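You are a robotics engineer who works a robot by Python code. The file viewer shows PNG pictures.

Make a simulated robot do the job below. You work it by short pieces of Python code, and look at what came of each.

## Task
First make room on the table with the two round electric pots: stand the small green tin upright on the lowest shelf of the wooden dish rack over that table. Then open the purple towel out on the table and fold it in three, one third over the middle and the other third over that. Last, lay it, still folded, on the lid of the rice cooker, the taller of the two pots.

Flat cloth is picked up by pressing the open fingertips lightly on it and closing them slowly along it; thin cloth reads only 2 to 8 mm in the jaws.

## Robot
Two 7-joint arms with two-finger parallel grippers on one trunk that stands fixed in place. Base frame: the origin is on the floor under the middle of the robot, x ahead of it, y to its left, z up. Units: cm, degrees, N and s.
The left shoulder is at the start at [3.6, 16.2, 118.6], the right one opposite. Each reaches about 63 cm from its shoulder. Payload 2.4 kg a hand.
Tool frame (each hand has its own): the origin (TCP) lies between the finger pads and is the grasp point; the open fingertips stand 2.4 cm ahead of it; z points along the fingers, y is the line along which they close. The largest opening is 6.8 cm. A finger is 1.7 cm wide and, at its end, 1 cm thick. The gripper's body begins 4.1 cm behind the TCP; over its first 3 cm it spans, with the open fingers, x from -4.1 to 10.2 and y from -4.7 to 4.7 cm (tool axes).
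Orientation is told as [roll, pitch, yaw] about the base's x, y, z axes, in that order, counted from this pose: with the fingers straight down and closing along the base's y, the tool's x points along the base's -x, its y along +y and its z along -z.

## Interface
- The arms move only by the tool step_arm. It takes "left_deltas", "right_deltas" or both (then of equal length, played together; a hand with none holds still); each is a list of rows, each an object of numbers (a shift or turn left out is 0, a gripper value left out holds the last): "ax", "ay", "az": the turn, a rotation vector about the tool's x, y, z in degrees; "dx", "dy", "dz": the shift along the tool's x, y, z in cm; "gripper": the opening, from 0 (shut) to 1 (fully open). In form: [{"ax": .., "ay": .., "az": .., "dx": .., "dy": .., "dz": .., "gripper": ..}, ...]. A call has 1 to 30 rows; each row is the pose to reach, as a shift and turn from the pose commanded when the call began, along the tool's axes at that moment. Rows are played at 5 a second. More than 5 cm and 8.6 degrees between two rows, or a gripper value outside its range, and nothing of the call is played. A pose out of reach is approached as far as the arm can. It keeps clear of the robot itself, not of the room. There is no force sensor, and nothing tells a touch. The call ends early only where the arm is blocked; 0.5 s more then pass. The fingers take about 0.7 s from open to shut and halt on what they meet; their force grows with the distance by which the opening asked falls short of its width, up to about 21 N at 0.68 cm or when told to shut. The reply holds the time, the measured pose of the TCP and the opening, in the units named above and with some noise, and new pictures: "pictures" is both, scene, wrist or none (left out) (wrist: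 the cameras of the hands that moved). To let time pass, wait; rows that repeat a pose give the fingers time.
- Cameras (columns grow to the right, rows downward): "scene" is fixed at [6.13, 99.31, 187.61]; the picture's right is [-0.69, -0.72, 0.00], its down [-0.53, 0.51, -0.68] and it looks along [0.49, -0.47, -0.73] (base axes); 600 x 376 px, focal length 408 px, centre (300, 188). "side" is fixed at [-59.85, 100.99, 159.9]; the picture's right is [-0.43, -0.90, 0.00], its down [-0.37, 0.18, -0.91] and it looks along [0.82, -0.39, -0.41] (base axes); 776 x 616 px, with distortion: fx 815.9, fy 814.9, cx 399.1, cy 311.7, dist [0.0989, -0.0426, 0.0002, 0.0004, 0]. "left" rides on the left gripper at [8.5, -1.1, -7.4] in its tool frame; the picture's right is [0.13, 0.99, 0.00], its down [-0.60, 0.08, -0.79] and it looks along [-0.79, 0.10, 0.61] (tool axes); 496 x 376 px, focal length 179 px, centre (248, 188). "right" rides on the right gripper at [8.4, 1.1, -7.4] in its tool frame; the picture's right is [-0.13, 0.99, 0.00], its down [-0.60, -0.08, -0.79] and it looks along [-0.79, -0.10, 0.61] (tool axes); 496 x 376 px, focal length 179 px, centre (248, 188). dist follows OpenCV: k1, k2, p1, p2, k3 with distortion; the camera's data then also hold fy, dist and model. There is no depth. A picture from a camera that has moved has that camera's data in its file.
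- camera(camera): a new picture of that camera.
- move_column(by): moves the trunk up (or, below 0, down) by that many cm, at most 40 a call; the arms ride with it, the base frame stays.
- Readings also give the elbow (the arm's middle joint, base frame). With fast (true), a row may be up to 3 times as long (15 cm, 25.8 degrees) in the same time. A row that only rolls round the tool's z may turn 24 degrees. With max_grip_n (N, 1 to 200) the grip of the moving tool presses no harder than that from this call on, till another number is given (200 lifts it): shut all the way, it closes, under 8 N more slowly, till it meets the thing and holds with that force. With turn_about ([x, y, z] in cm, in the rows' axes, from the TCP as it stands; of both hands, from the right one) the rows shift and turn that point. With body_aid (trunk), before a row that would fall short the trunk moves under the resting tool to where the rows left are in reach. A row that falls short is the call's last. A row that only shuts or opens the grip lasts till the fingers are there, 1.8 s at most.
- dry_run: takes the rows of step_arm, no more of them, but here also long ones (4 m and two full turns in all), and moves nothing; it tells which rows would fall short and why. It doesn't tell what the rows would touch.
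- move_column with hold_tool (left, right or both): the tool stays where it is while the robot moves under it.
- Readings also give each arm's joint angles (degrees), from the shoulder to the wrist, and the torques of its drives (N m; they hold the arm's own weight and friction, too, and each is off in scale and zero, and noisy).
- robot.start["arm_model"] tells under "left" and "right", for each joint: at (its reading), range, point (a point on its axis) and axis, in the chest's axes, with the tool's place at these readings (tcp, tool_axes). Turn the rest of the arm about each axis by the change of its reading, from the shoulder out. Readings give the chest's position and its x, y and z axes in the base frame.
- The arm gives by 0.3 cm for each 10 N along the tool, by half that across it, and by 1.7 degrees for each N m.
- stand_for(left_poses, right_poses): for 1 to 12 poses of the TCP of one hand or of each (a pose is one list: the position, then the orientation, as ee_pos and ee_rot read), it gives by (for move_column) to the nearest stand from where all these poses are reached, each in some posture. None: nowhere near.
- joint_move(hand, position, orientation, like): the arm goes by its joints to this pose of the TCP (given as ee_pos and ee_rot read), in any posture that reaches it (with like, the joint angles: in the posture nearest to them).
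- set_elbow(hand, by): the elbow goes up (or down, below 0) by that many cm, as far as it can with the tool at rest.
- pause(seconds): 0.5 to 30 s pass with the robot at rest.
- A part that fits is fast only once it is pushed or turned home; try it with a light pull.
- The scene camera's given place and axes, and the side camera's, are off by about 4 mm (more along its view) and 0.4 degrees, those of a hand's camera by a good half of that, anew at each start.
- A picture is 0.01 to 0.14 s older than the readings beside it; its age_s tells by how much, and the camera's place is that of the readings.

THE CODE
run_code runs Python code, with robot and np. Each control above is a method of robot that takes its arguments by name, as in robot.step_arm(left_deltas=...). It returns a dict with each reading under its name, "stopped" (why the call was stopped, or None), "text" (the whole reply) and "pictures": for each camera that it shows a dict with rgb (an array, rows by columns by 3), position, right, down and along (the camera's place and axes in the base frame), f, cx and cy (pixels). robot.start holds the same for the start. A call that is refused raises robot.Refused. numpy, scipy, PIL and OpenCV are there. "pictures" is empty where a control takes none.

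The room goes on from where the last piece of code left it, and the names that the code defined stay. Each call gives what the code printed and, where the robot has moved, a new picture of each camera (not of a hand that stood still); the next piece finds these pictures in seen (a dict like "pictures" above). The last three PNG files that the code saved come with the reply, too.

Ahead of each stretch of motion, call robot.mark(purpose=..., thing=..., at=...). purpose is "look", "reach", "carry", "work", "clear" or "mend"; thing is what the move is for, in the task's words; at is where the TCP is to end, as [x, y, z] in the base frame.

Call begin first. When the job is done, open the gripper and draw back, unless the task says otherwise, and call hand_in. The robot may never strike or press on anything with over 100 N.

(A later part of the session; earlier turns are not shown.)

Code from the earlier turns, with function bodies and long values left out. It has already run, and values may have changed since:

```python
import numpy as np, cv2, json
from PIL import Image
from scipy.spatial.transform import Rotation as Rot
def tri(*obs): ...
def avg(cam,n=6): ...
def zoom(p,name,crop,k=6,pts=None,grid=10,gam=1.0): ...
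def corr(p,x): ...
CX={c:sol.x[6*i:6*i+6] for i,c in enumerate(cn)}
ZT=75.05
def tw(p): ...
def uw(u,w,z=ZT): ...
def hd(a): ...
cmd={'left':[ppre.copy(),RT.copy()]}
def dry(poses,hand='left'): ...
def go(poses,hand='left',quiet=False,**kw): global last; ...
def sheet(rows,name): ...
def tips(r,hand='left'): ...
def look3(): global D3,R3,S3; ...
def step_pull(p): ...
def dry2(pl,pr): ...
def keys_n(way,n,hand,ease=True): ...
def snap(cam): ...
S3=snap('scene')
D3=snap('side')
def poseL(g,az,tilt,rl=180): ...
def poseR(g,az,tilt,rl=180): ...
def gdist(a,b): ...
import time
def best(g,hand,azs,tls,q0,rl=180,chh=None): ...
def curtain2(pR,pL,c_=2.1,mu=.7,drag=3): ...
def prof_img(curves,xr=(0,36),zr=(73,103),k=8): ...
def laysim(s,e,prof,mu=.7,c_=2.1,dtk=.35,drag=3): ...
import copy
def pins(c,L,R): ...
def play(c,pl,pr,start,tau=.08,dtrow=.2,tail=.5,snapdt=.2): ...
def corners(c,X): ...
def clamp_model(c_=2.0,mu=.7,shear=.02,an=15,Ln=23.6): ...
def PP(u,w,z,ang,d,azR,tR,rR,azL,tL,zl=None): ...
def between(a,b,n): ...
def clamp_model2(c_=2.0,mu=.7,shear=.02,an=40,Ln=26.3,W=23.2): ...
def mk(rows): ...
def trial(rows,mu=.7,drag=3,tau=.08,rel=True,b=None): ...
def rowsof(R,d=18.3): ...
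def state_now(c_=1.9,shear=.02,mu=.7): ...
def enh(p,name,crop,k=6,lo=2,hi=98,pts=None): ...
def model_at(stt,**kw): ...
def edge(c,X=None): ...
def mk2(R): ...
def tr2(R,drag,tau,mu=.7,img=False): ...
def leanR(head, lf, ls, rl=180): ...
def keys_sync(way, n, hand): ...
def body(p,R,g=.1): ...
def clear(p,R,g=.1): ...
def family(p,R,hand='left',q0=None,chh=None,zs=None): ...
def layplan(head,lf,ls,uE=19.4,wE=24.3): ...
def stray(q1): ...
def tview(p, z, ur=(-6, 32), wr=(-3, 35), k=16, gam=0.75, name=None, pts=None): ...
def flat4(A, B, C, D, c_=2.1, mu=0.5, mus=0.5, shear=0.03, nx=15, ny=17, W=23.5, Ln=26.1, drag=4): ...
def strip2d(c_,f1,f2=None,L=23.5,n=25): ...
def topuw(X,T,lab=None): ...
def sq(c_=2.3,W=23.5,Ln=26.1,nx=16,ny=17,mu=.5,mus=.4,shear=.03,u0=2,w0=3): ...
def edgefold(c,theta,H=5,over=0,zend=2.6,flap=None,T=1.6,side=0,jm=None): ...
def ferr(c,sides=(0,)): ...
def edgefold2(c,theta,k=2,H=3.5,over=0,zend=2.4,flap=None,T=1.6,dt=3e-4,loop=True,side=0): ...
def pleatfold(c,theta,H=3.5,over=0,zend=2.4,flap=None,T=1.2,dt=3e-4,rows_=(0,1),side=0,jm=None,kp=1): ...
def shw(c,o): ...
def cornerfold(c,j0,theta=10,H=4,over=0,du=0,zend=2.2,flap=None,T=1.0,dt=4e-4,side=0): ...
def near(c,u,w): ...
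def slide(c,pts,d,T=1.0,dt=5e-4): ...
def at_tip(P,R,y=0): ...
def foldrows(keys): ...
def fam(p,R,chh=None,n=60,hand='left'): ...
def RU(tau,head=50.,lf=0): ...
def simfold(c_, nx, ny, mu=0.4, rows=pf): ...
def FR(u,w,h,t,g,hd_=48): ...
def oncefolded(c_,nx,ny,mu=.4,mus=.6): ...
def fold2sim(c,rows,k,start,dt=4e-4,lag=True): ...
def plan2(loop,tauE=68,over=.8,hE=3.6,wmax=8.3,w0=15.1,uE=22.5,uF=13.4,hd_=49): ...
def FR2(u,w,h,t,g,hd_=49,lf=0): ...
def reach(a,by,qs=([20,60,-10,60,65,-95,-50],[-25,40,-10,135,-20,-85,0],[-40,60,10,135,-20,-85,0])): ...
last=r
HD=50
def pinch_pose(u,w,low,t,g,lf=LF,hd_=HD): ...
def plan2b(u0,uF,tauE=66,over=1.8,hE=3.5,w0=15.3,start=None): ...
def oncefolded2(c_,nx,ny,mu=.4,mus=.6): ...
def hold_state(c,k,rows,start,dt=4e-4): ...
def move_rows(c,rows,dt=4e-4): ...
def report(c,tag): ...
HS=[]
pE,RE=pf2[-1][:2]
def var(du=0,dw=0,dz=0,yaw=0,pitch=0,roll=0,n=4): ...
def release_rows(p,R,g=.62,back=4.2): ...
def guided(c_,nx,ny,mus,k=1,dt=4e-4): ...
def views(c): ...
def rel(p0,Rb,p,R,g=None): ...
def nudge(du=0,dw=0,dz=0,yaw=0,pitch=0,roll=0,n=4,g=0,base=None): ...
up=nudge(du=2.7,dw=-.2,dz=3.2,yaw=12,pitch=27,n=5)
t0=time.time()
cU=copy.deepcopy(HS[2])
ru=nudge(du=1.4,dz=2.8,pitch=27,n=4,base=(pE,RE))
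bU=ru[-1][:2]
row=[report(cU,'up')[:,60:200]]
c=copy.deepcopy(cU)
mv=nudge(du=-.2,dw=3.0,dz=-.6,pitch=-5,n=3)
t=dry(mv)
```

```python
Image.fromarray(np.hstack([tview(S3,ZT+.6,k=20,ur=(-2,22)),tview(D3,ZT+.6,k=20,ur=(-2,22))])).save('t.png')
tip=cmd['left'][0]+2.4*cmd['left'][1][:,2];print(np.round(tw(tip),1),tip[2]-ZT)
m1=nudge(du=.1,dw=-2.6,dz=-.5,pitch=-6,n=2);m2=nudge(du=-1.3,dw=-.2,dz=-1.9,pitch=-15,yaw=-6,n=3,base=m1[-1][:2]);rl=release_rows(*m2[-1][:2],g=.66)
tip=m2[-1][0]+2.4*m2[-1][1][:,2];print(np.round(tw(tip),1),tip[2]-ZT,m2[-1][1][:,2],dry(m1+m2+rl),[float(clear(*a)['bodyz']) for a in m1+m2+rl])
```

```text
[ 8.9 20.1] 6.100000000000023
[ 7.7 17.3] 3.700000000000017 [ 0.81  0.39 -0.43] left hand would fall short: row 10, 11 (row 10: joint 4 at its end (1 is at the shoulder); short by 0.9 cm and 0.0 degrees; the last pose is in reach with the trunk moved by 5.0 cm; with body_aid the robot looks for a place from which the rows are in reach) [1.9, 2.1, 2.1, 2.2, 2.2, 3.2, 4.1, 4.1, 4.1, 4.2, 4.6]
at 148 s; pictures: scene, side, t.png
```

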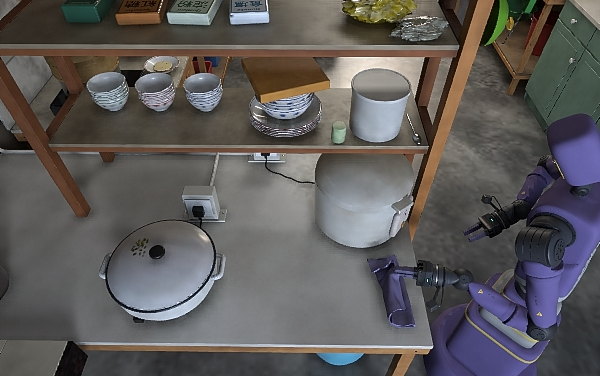

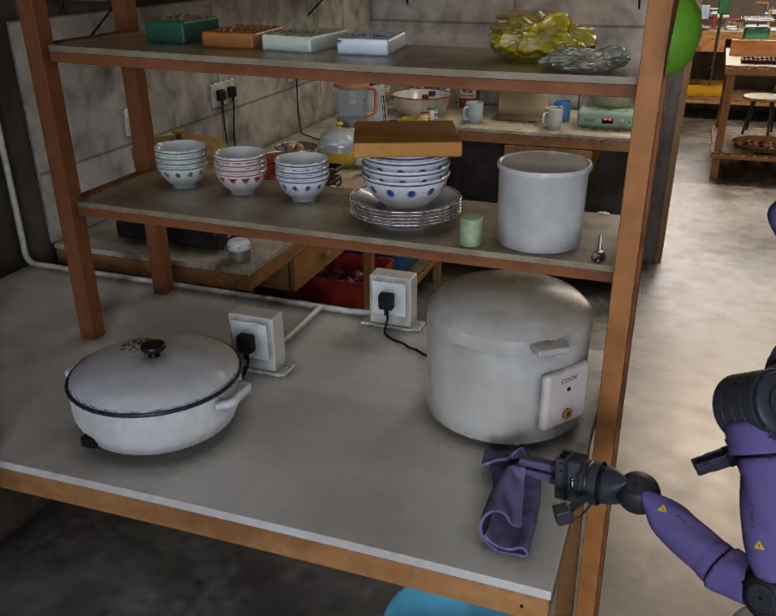

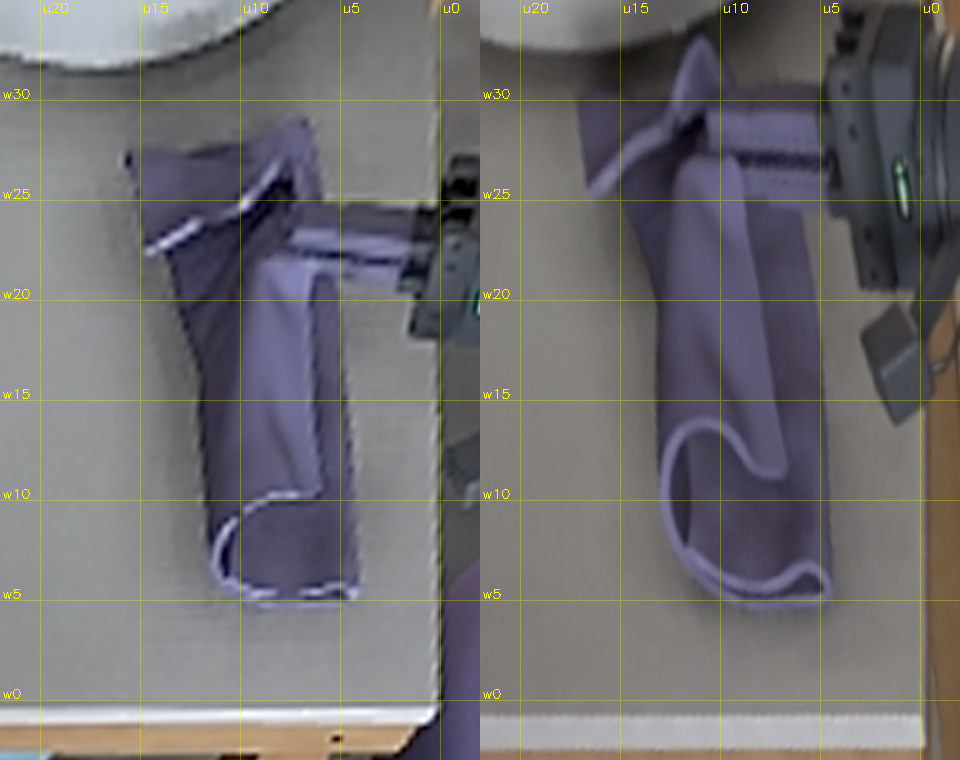

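```python
rows_=m1+m2+rl[:3];t=dry(rows_);assert 'every row' in t
robot.mark(purpose='work',thing='purple towel: lay the far third down on the first and let it go',at=list(np.round(rows_[-1][0],1)))
r=go(rows_,'left')
look3(); L3=corr(avg('left',3),CX['L'])
zoom(S3,'s.png',(330,230,470,350),k=8,gam=.7);zoom(D3,'d.png',(410,420,620,590),k=5,gam=.7)
```

```text
t 149.8 pos [28.47, 35.52, 81.49] err [ 0.05 -0.01 -0.14] 0.3 w 4.49 q [-41.3, 33.7, 31.8, 141.1, 0.4, -46.6, -38.2] tau [-0.29, 3.09, 3.03, 3.93, -0.44, 0.44, 0.02] elbow [-7.35, 30.54, 87.88] chest [4.19, 0.0, 102.19] stopped None
at 151 s; pictures: scene, left, side, s.png, d.png
```

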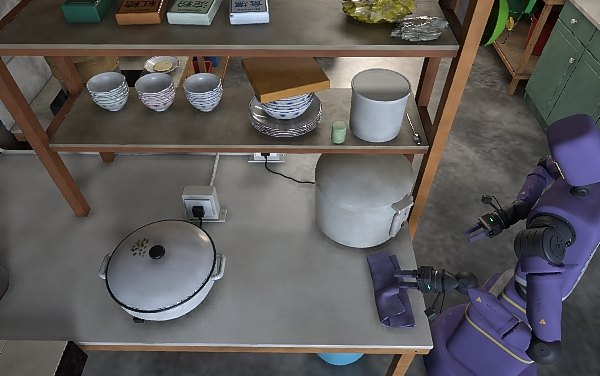

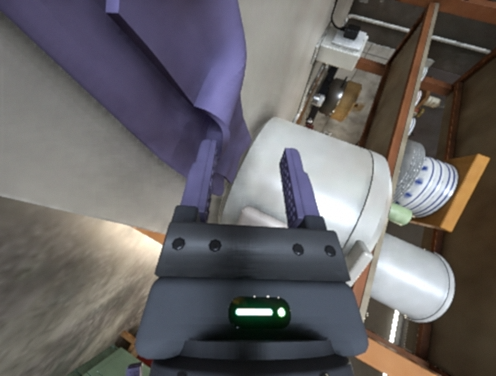

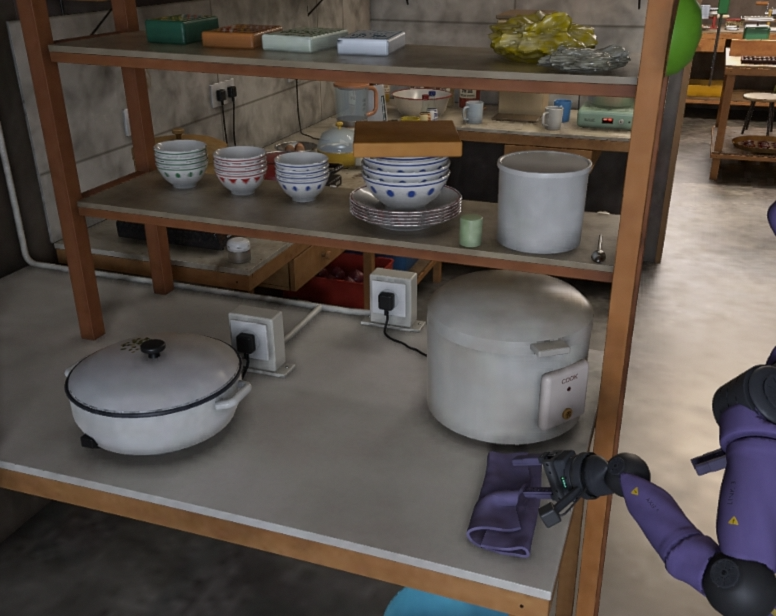

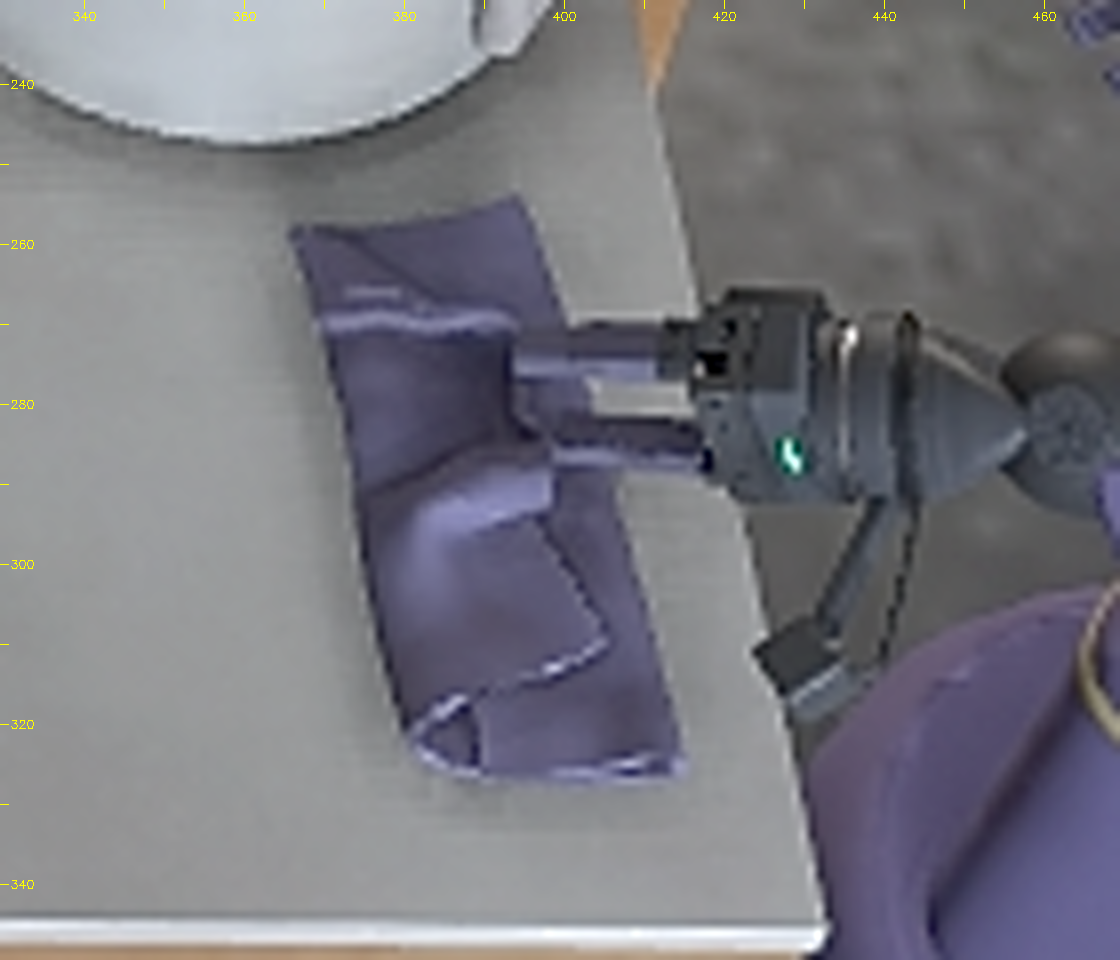

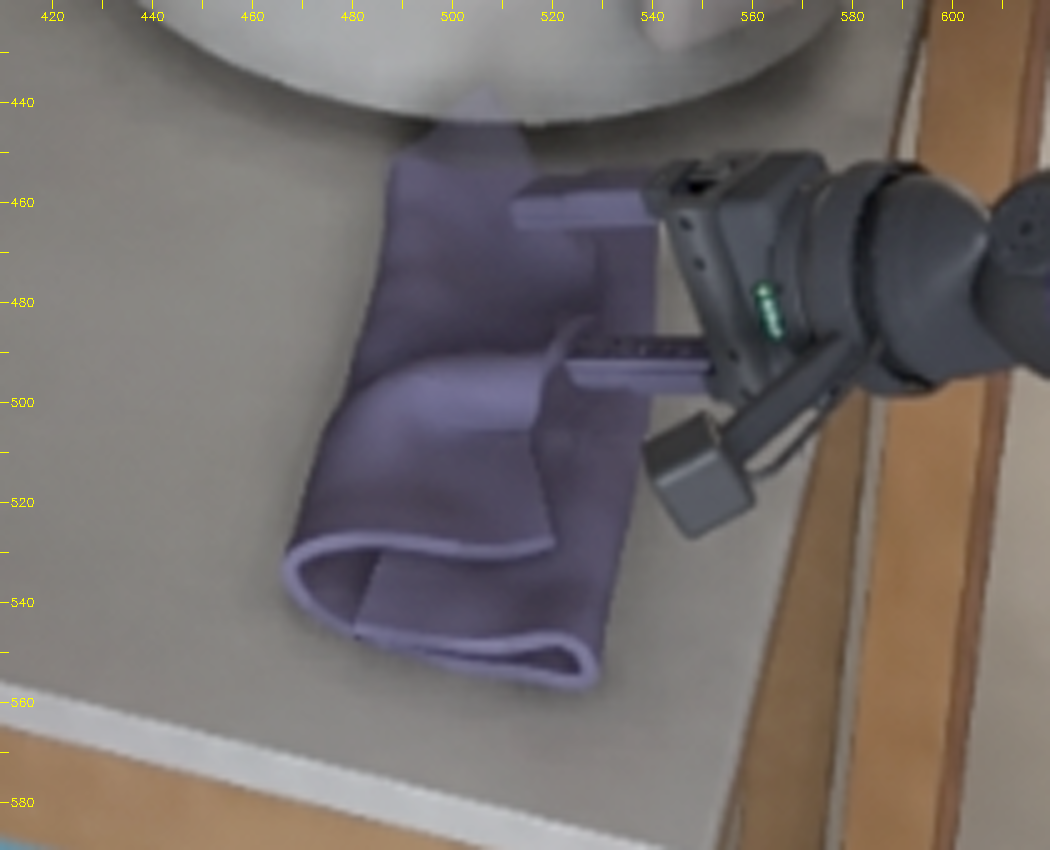

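```python
look3(); L3=corr(avg('left',3),CX['L'])
zoom(S3,'s.png',(330,230,470,350),k=8,gam=.7);zoom(D3,'d.png',(410,420,620,590),k=5,gam=.7);zoom(L3,'l.png',(0,0,340,250),k=3,gam=.7)
```

```text
at 151 s; pictures: s.png, d.png, l.png
```

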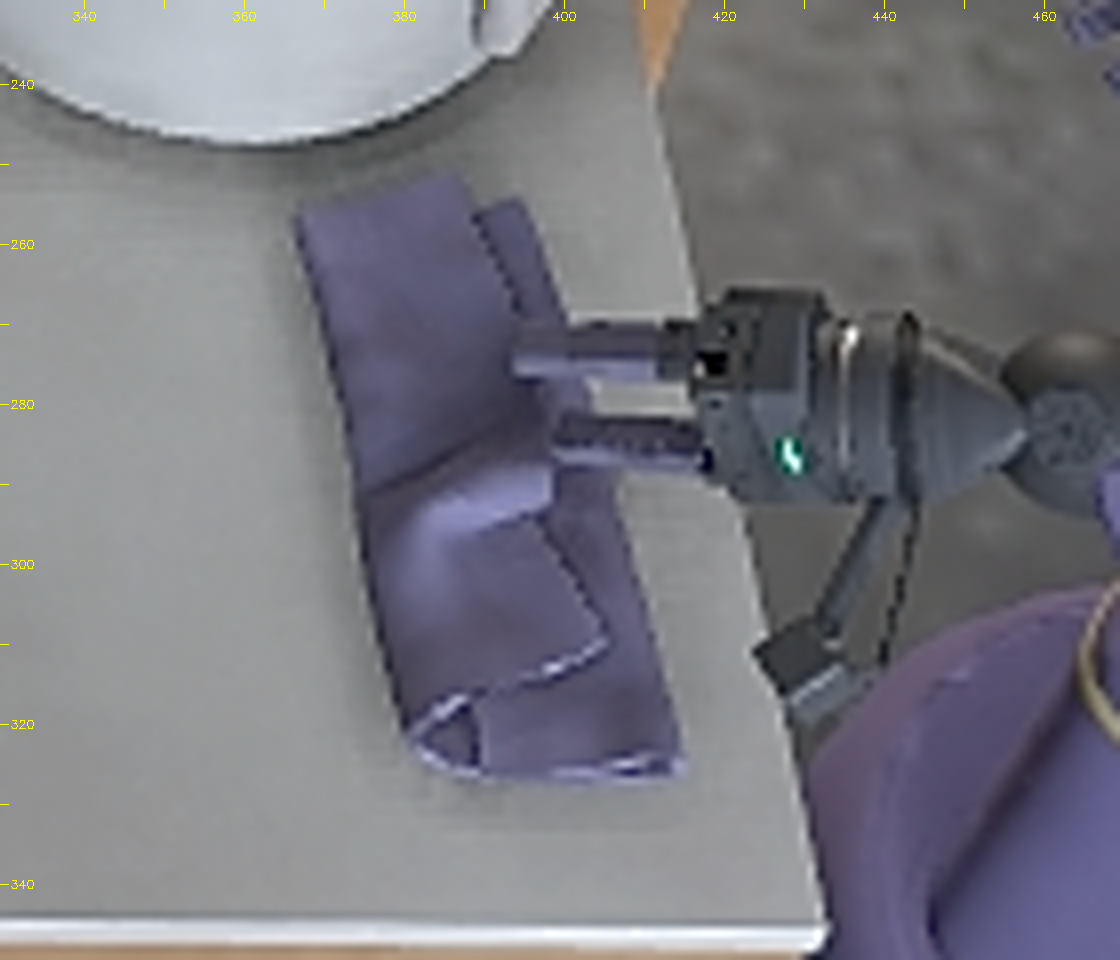

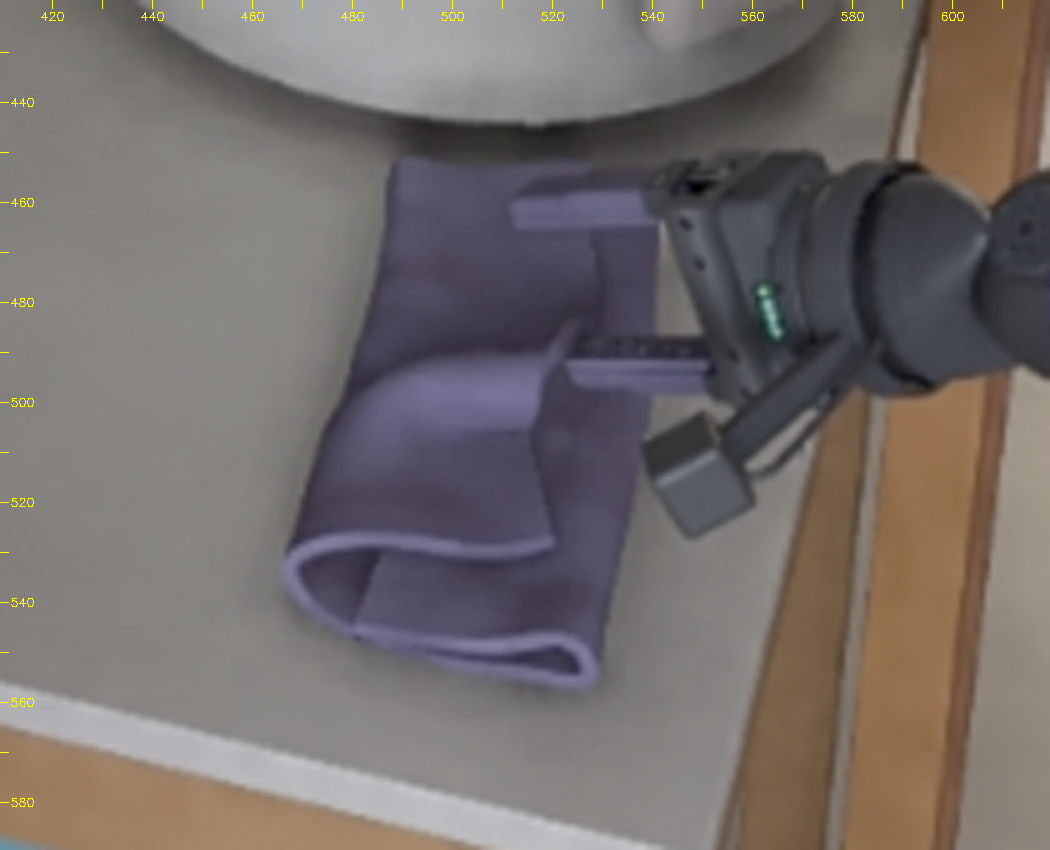

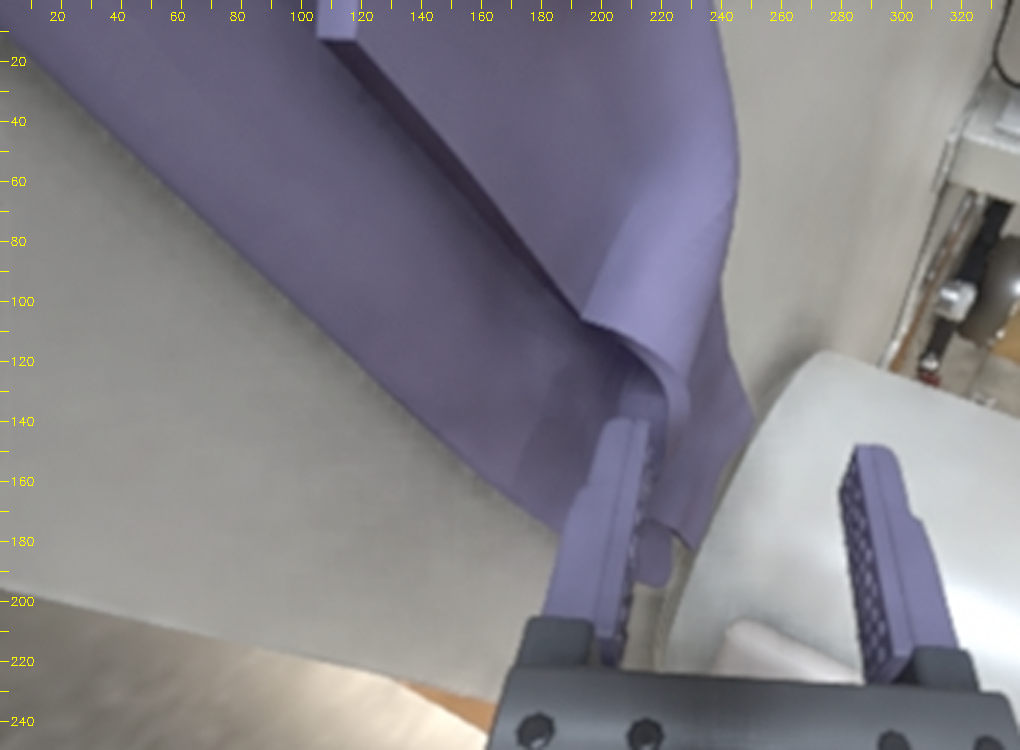

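```python
for n_,P in (('A',tri((S3,405.5,310),(D3,520,528.3),(L3,112,13))),('ruck foot',tri((S3,397.5,293.5),(D3,516.5,505.5),(L3,194,106))),('ruck top',tri((S3,398.5,286),(D3,519,492),(L3,225,131))),('B',tri((S3,386.5,251),(L3,229,184))),('front apex',tri((S3,381,323),(D3,466.5,534))),('first front',tri((S3,415,325.5),(D3,529,554))),('far2',tri((S3,366,256.5),(D3,488,452)))):
    print(n_,np.round(tw(P[0]),1),round(P[0][2]-ZT,1),P[1])
print(np.round(np.c_[tw(tips(last)),tips(last)[:,2]-ZT],1).tolist(),cmd['left'][1][:,2])
```

```text
A [6.5 9.6] 1.8 [0.09, 0.08, 0.08]
ruck foot [ 8.1 14.7] 2.0 [0.05, 0.09, 0.06]
ruck top [ 8.  15.9] 3.9 [0.2, 0.18, 0.04]
B [ 9.3 29.8] 1.8 [0.12, 0.12]
front apex [14.   5.6] 1.7 [0.02, 0.02]
first front [4.3 5.3] 1.1 [0.03, 0.03]
far2 [16.1 27.6] 1.9 [0.09, 0.09]
[[7.2, 18.1, 3.4], [6.8, 17.9, 2.5], [7.7, 16.5, 3.4], [7.3, 16.3, 2.5], [9.0, 18.6, 7.5], [9.4, 18.8, 8.4], [9.6, 17.0, 7.4], [10.0, 17.2, 8.3]] [ 0.81  0.39 -0.43]
at 151 s; pictures: none, as the robot has not moved
```

```python
p0,Rg=cmd['left'];upv=Rg[:,1]*np.sign(Rg[2,1])
def low_tip(u,w,h,g,R=Rg):   # pose with the lower pad's tip at (u,w,h)
    uv_=R[:,1]*np.sign(R[2,1]);return (uw(u,w,ZT+h)+uv_*max(g*3.4,.15)-2.4*R[:,2],R,g)
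g1=[low_tip(7.3,16.3,3.0,.66),low_tip(8.3,16.25,2.75,.6),low_tip(9.4,16.25,2.7,.55),low_tip(9.7,16.25,2.8,.5)]
g2=[(low_tip(9.7,16.25,3.0,.3)[0],Rg,.2),(low_tip(9.7,16.25,3.2,.1)[0],Rg,0),(low_tip(9.7,16.25,3.3,0)[0],Rg,0)]
b=g2[-1][:2]
k1=nudge(du=-.6,dw=-1.0,dz=1.7,pitch=5,n=2,base=b);k2=nudge(du=-1.2,dw=-1.7,dz=-.3,pitch=2,n=2,base=k1[-1][:2]);k3=nudge(du=-.7,dw=0,dz=-1.8,pitch=-3,n=3,base=k2[-1][:2])
rl=release_rows(*k3[-1][:2],g=.4,back=3.2)
tip=k3[-1][0]+2.4*k3[-1][1][:,2];print(np.round(tw(tip),1),tip[2]-ZT)
print(dry(g1+g2+k1+k2+k3+rl),[(float(clear(*a)['tipz']),float(clear(*a)['bodyz'])) for a in g1+g2+k1+k2+k3+rl])
```

```text
[ 7.3 13.6] 3.0353252822569203
every row is in reach [(2.09, 3.6), (1.84, 3.1), (1.79, 2.9), (1.89, 2.9), (2.4, 2.5), (2.6, 2.0), (2.52, 2.0), (3.36, 2.5), (4.18, 3.0), (4.02, 2.7), (3.86, 2.4), (3.27, 2.0), (2.68, 1.5), (2.09, 1.1), (2.0, 1.6), (1.91, 2.1), (1.91, 2.1), (1.91, 2.1), (2.01, 2.2), (2.41, 2.6)]
at 151 s; pictures: scene, side
```

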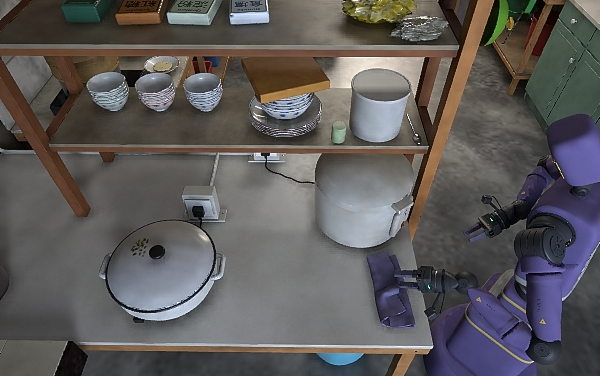

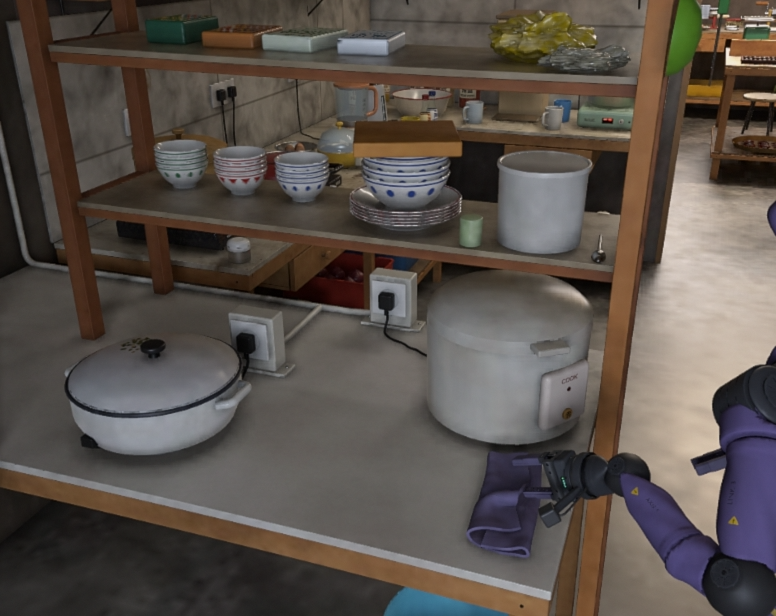

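```python
robot.mark(purpose='mend',thing='purple towel: take the rucked edge of the top third',at=list(np.round(g2[-1][0],1)))
r=go(g1+g2,'left')
look3(); L3=corr(avg('left',3),CX['L'])
zoom(S3,'s.png',(330,230,470,350),k=8,gam=.7);zoom(D3,'d.png',(410,420,620,590),k=5,gam=.7);zoom(L3,'l.png',(0,0,340,250),k=3,gam=.7)
```

```text
t 153.2 pos [28.57, 37.42, 79.56] err [0.01 0.01 0.04] 0.2 w 0.29 q [-40.8, 33.7, 31.3, 134.1, 0.1, -40.3, -38.2] tau [-0.97, 4.57, 3.67, 3.93, -0.25, 0.48, 0.04] elbow [-7.18, 30.52, 87.81] chest [4.19, 0.0, 102.19] stopped None
at 153 s; pictures: scene, left, side, s.png, d.png, l.png
```

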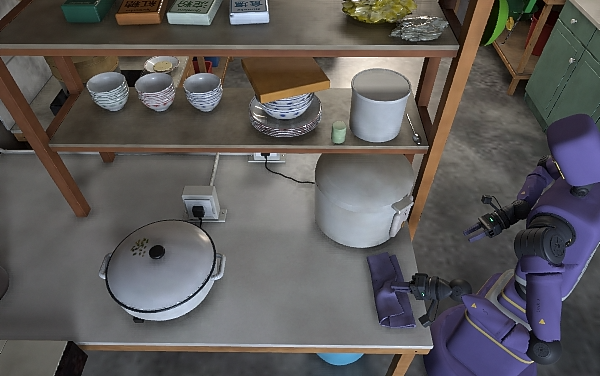

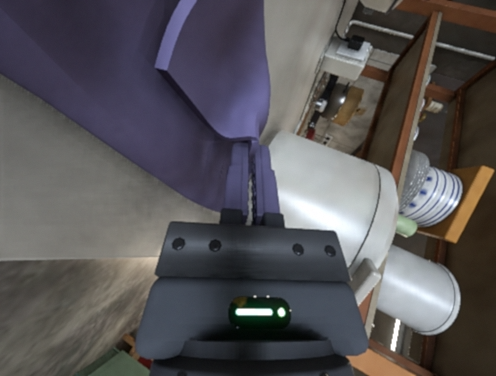

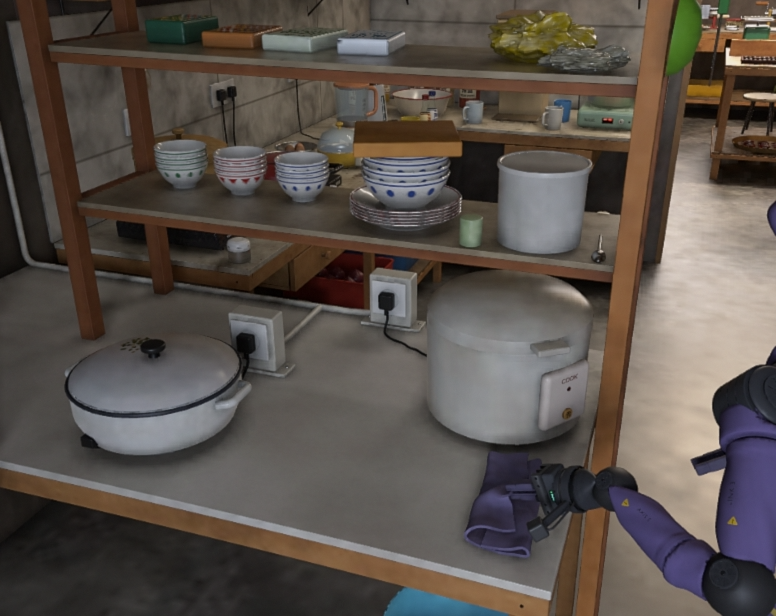

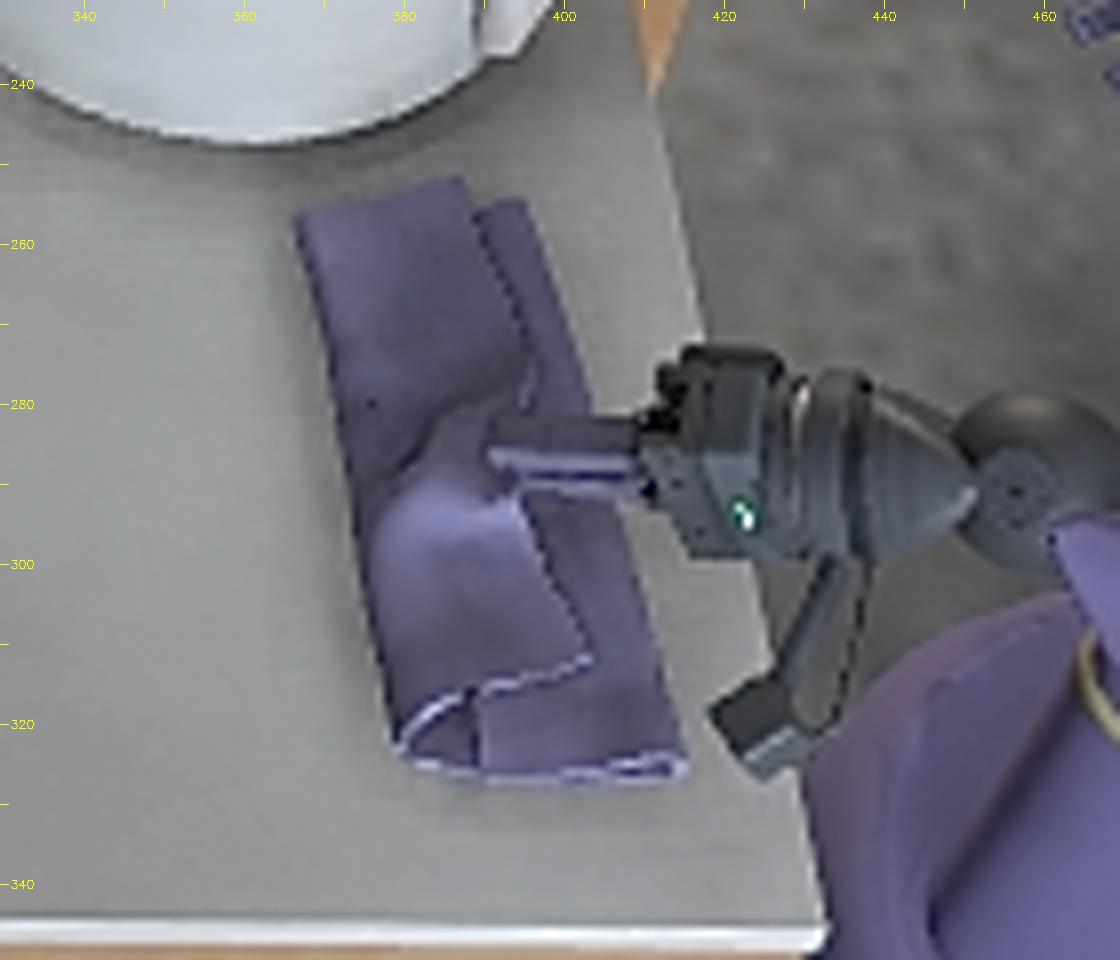

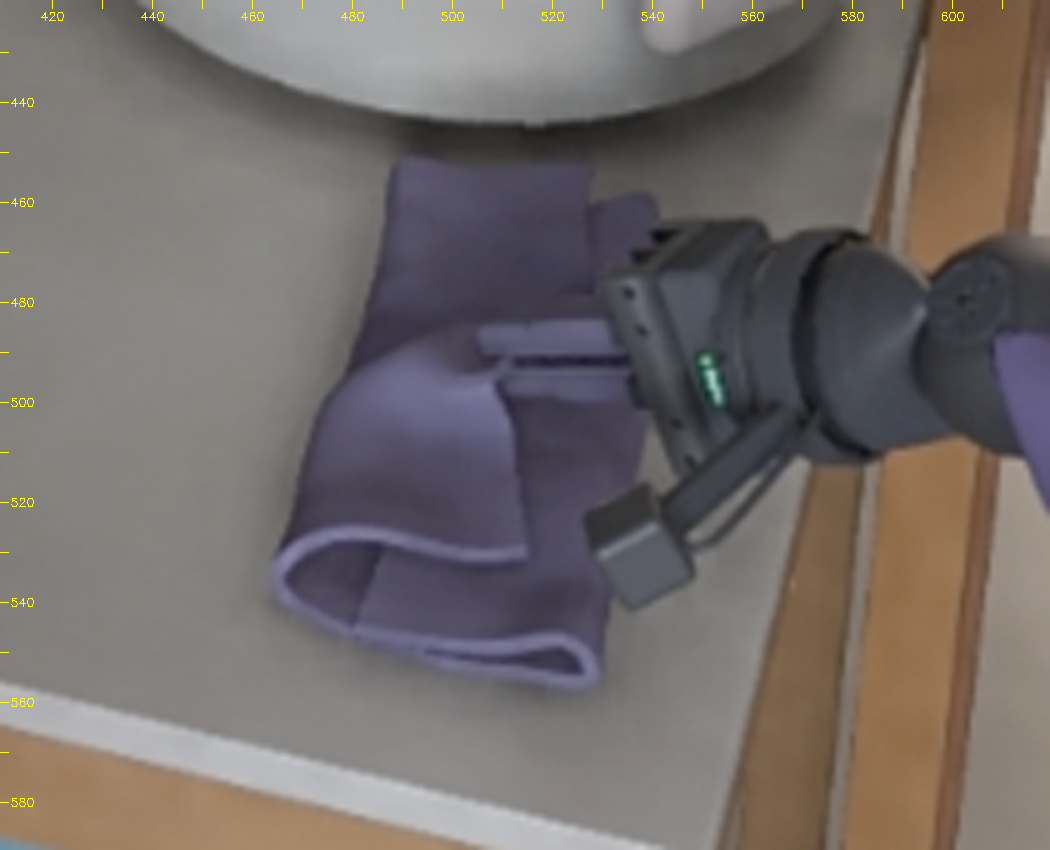

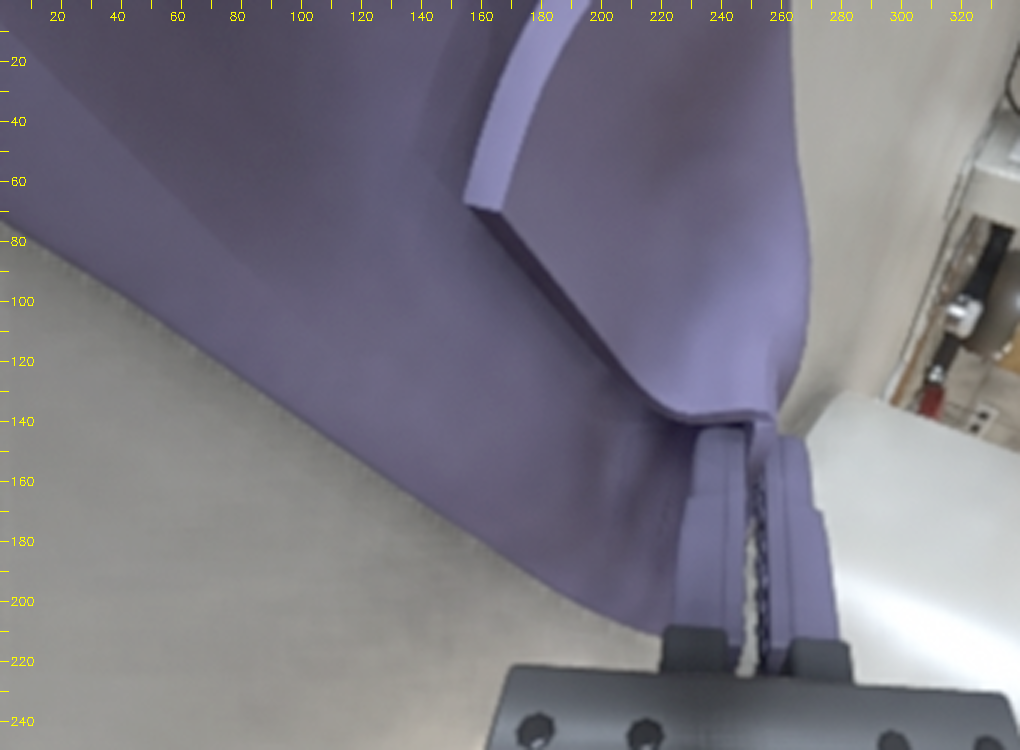

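```python
print(cmd['left'])
print(len(k1),len(k2),len(k3))
import inspect
print(dry(k1+k2+k3,'left'))
look3()
```

```text
[array([28.56, 37.41, 79.52]), array([[-0.44,  0.38,  0.81],
       [ 0.9 ,  0.2 ,  0.39],
       [-0.01,  0.9 , -0.43]])]
2 2 3
every row is in reach
at 153 s; pictures: scene, side
```

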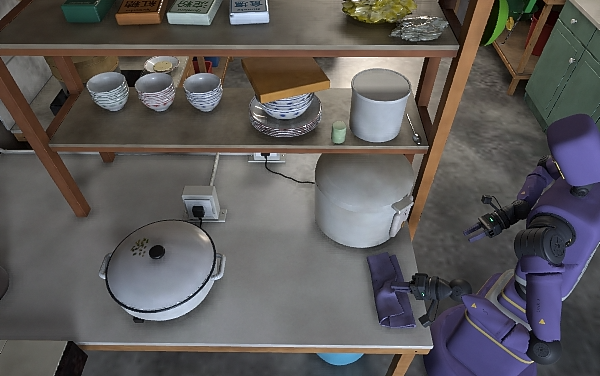

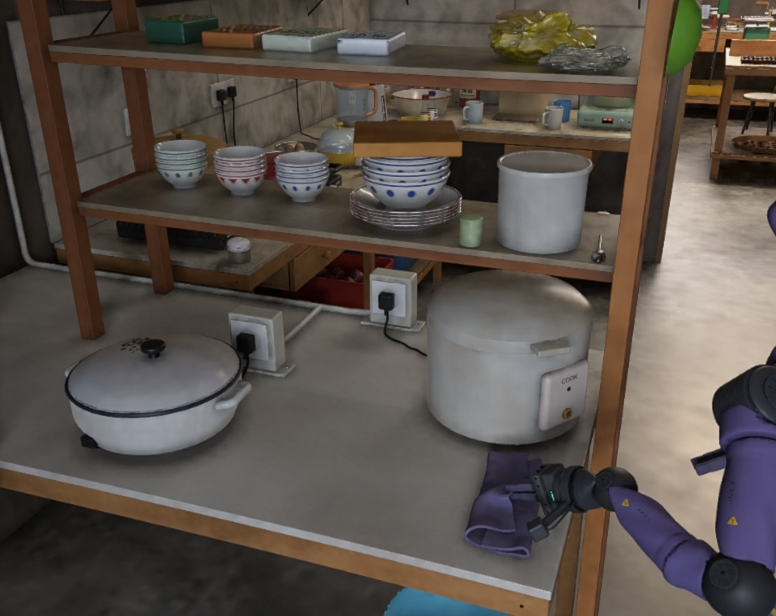

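```python
for p,R,g in k1+k2+k3:
    t=p+2.4*R[:,2]; print(np.round(tw(t),2), round(t[2]-ZT,2), g)
L3=corr(avg('left',3),CX['L'])
zoom(S3,'a.png',(355,240,450,340),9)
zoom(D3,'b.png',(450,435,600,570),7)
Image.fromarray(cv2.resize(enh(L3['rgb']) if False else (255*(L3['rgb']/255.)**.7).astype(np.uint8),None,fx=2,fy=2,interpolation=cv2.INTER_CUBIC)).save('c.png')
```

```text
[ 9.46 15.77] 4.29 0
[ 9.16 15.27] 5.14 0
[ 8.56 14.42] 4.99 0
[ 7.96 13.57] 4.84 0
[ 7.73 13.57] 4.24 0
[ 7.5  13.57] 3.64 0
[ 7.26 13.57] 3.04 0
at 153 s; pictures: a.png, b.png, c.png
```

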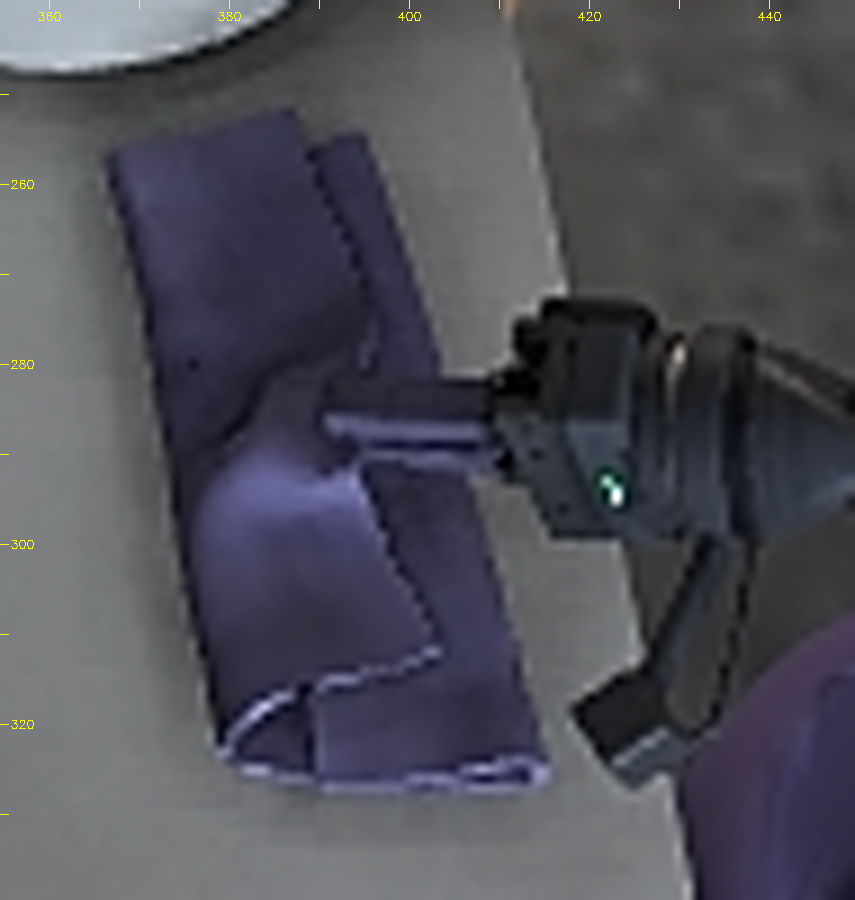

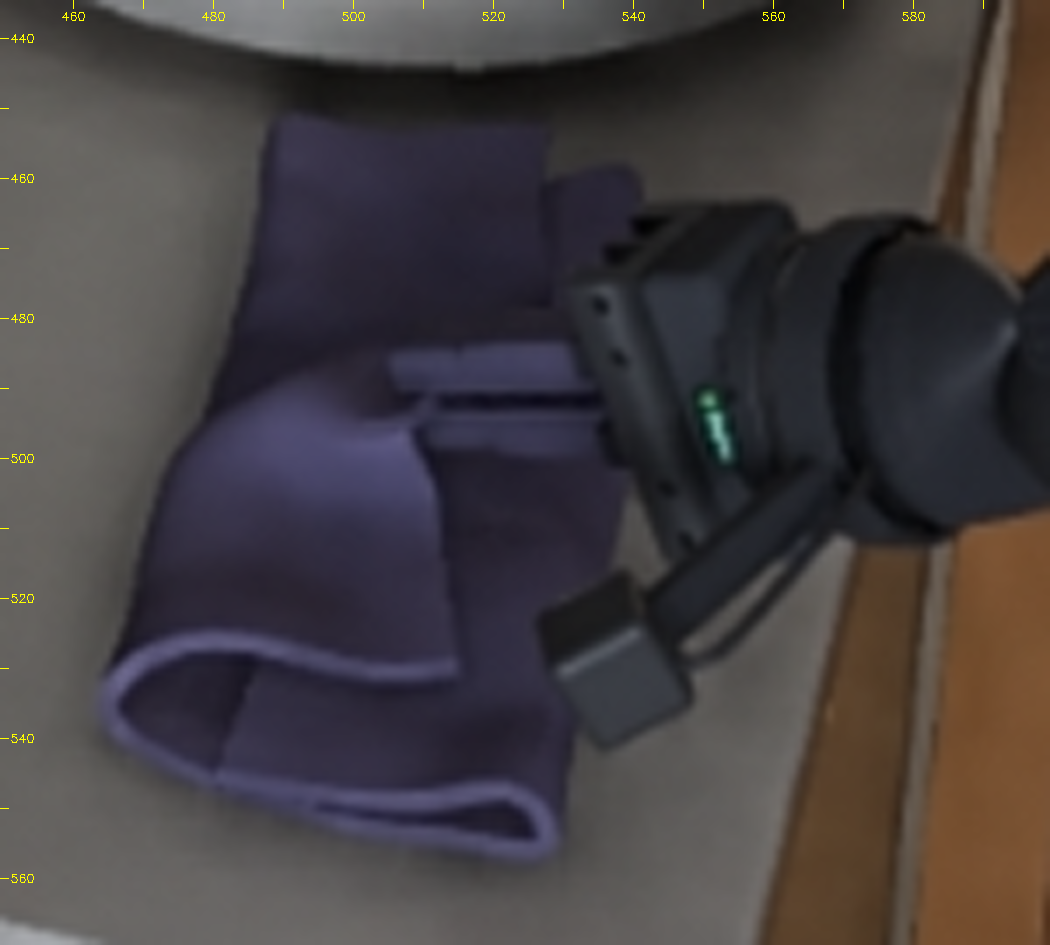

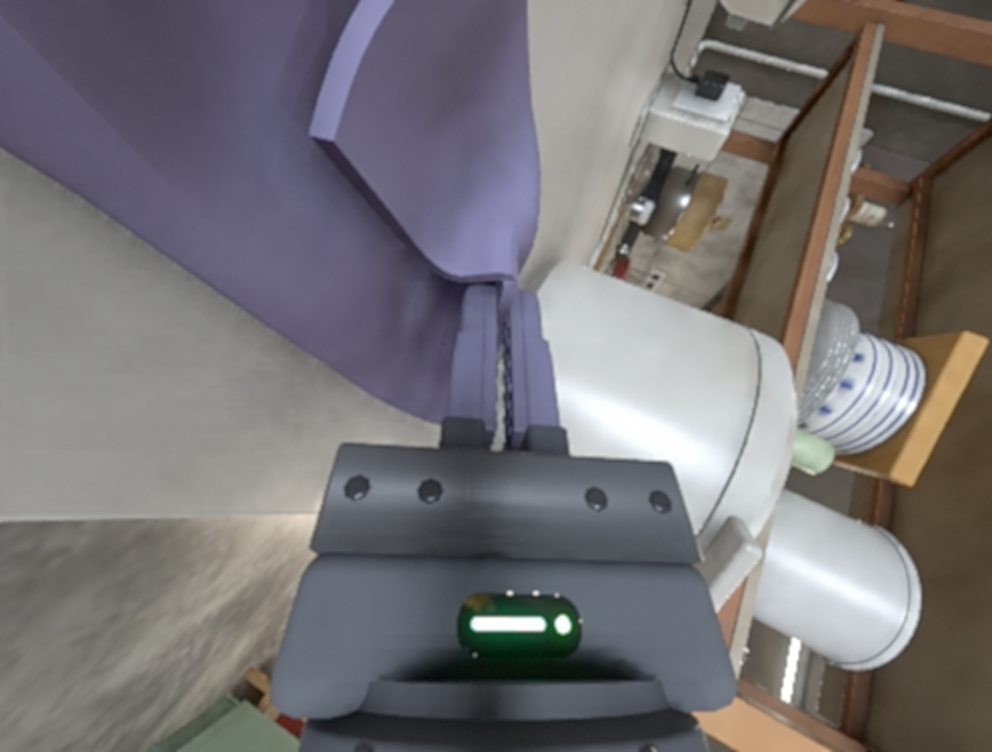

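```python
robot.mark(purpose='work',thing='purple towel (second third)',at=[float(x) for x in k3[-1][0]])
r=go(k1+k2+k3,'left')
import time
time.sleep(.8)
look3();L3=corr(avg('left',3),CX['L'])
zoom(S3,'a.png',(355,240,450,340),9)
zoom(D3,'b.png',(450,435,600,570),7)
Image.fromarray(cv2.resize((255*(L3['rgb']/255.)**.7).astype(np.uint8),None,fx=2,fy=2,interpolation=cv2.INTER_CUBIC)).save('c.png')
```

```text
t 154.8 pos [24.84, 37.53, 79.09] err [0.   0.03 0.11] 0.3 w 0.29 q [-47.8, 23.2, 33.7, 134.9, -7.0, -28.2, -39.4] tau [-1.93, 3.36, 3.23, 3.99, -0.2, 0.43, 0.07] elbow [-10.88, 27.2, 88.45] chest [4.16, -0.01, 102.19] stopped None
at 155 s; pictures: scene, left, side, a.png, b.png, c.png
```

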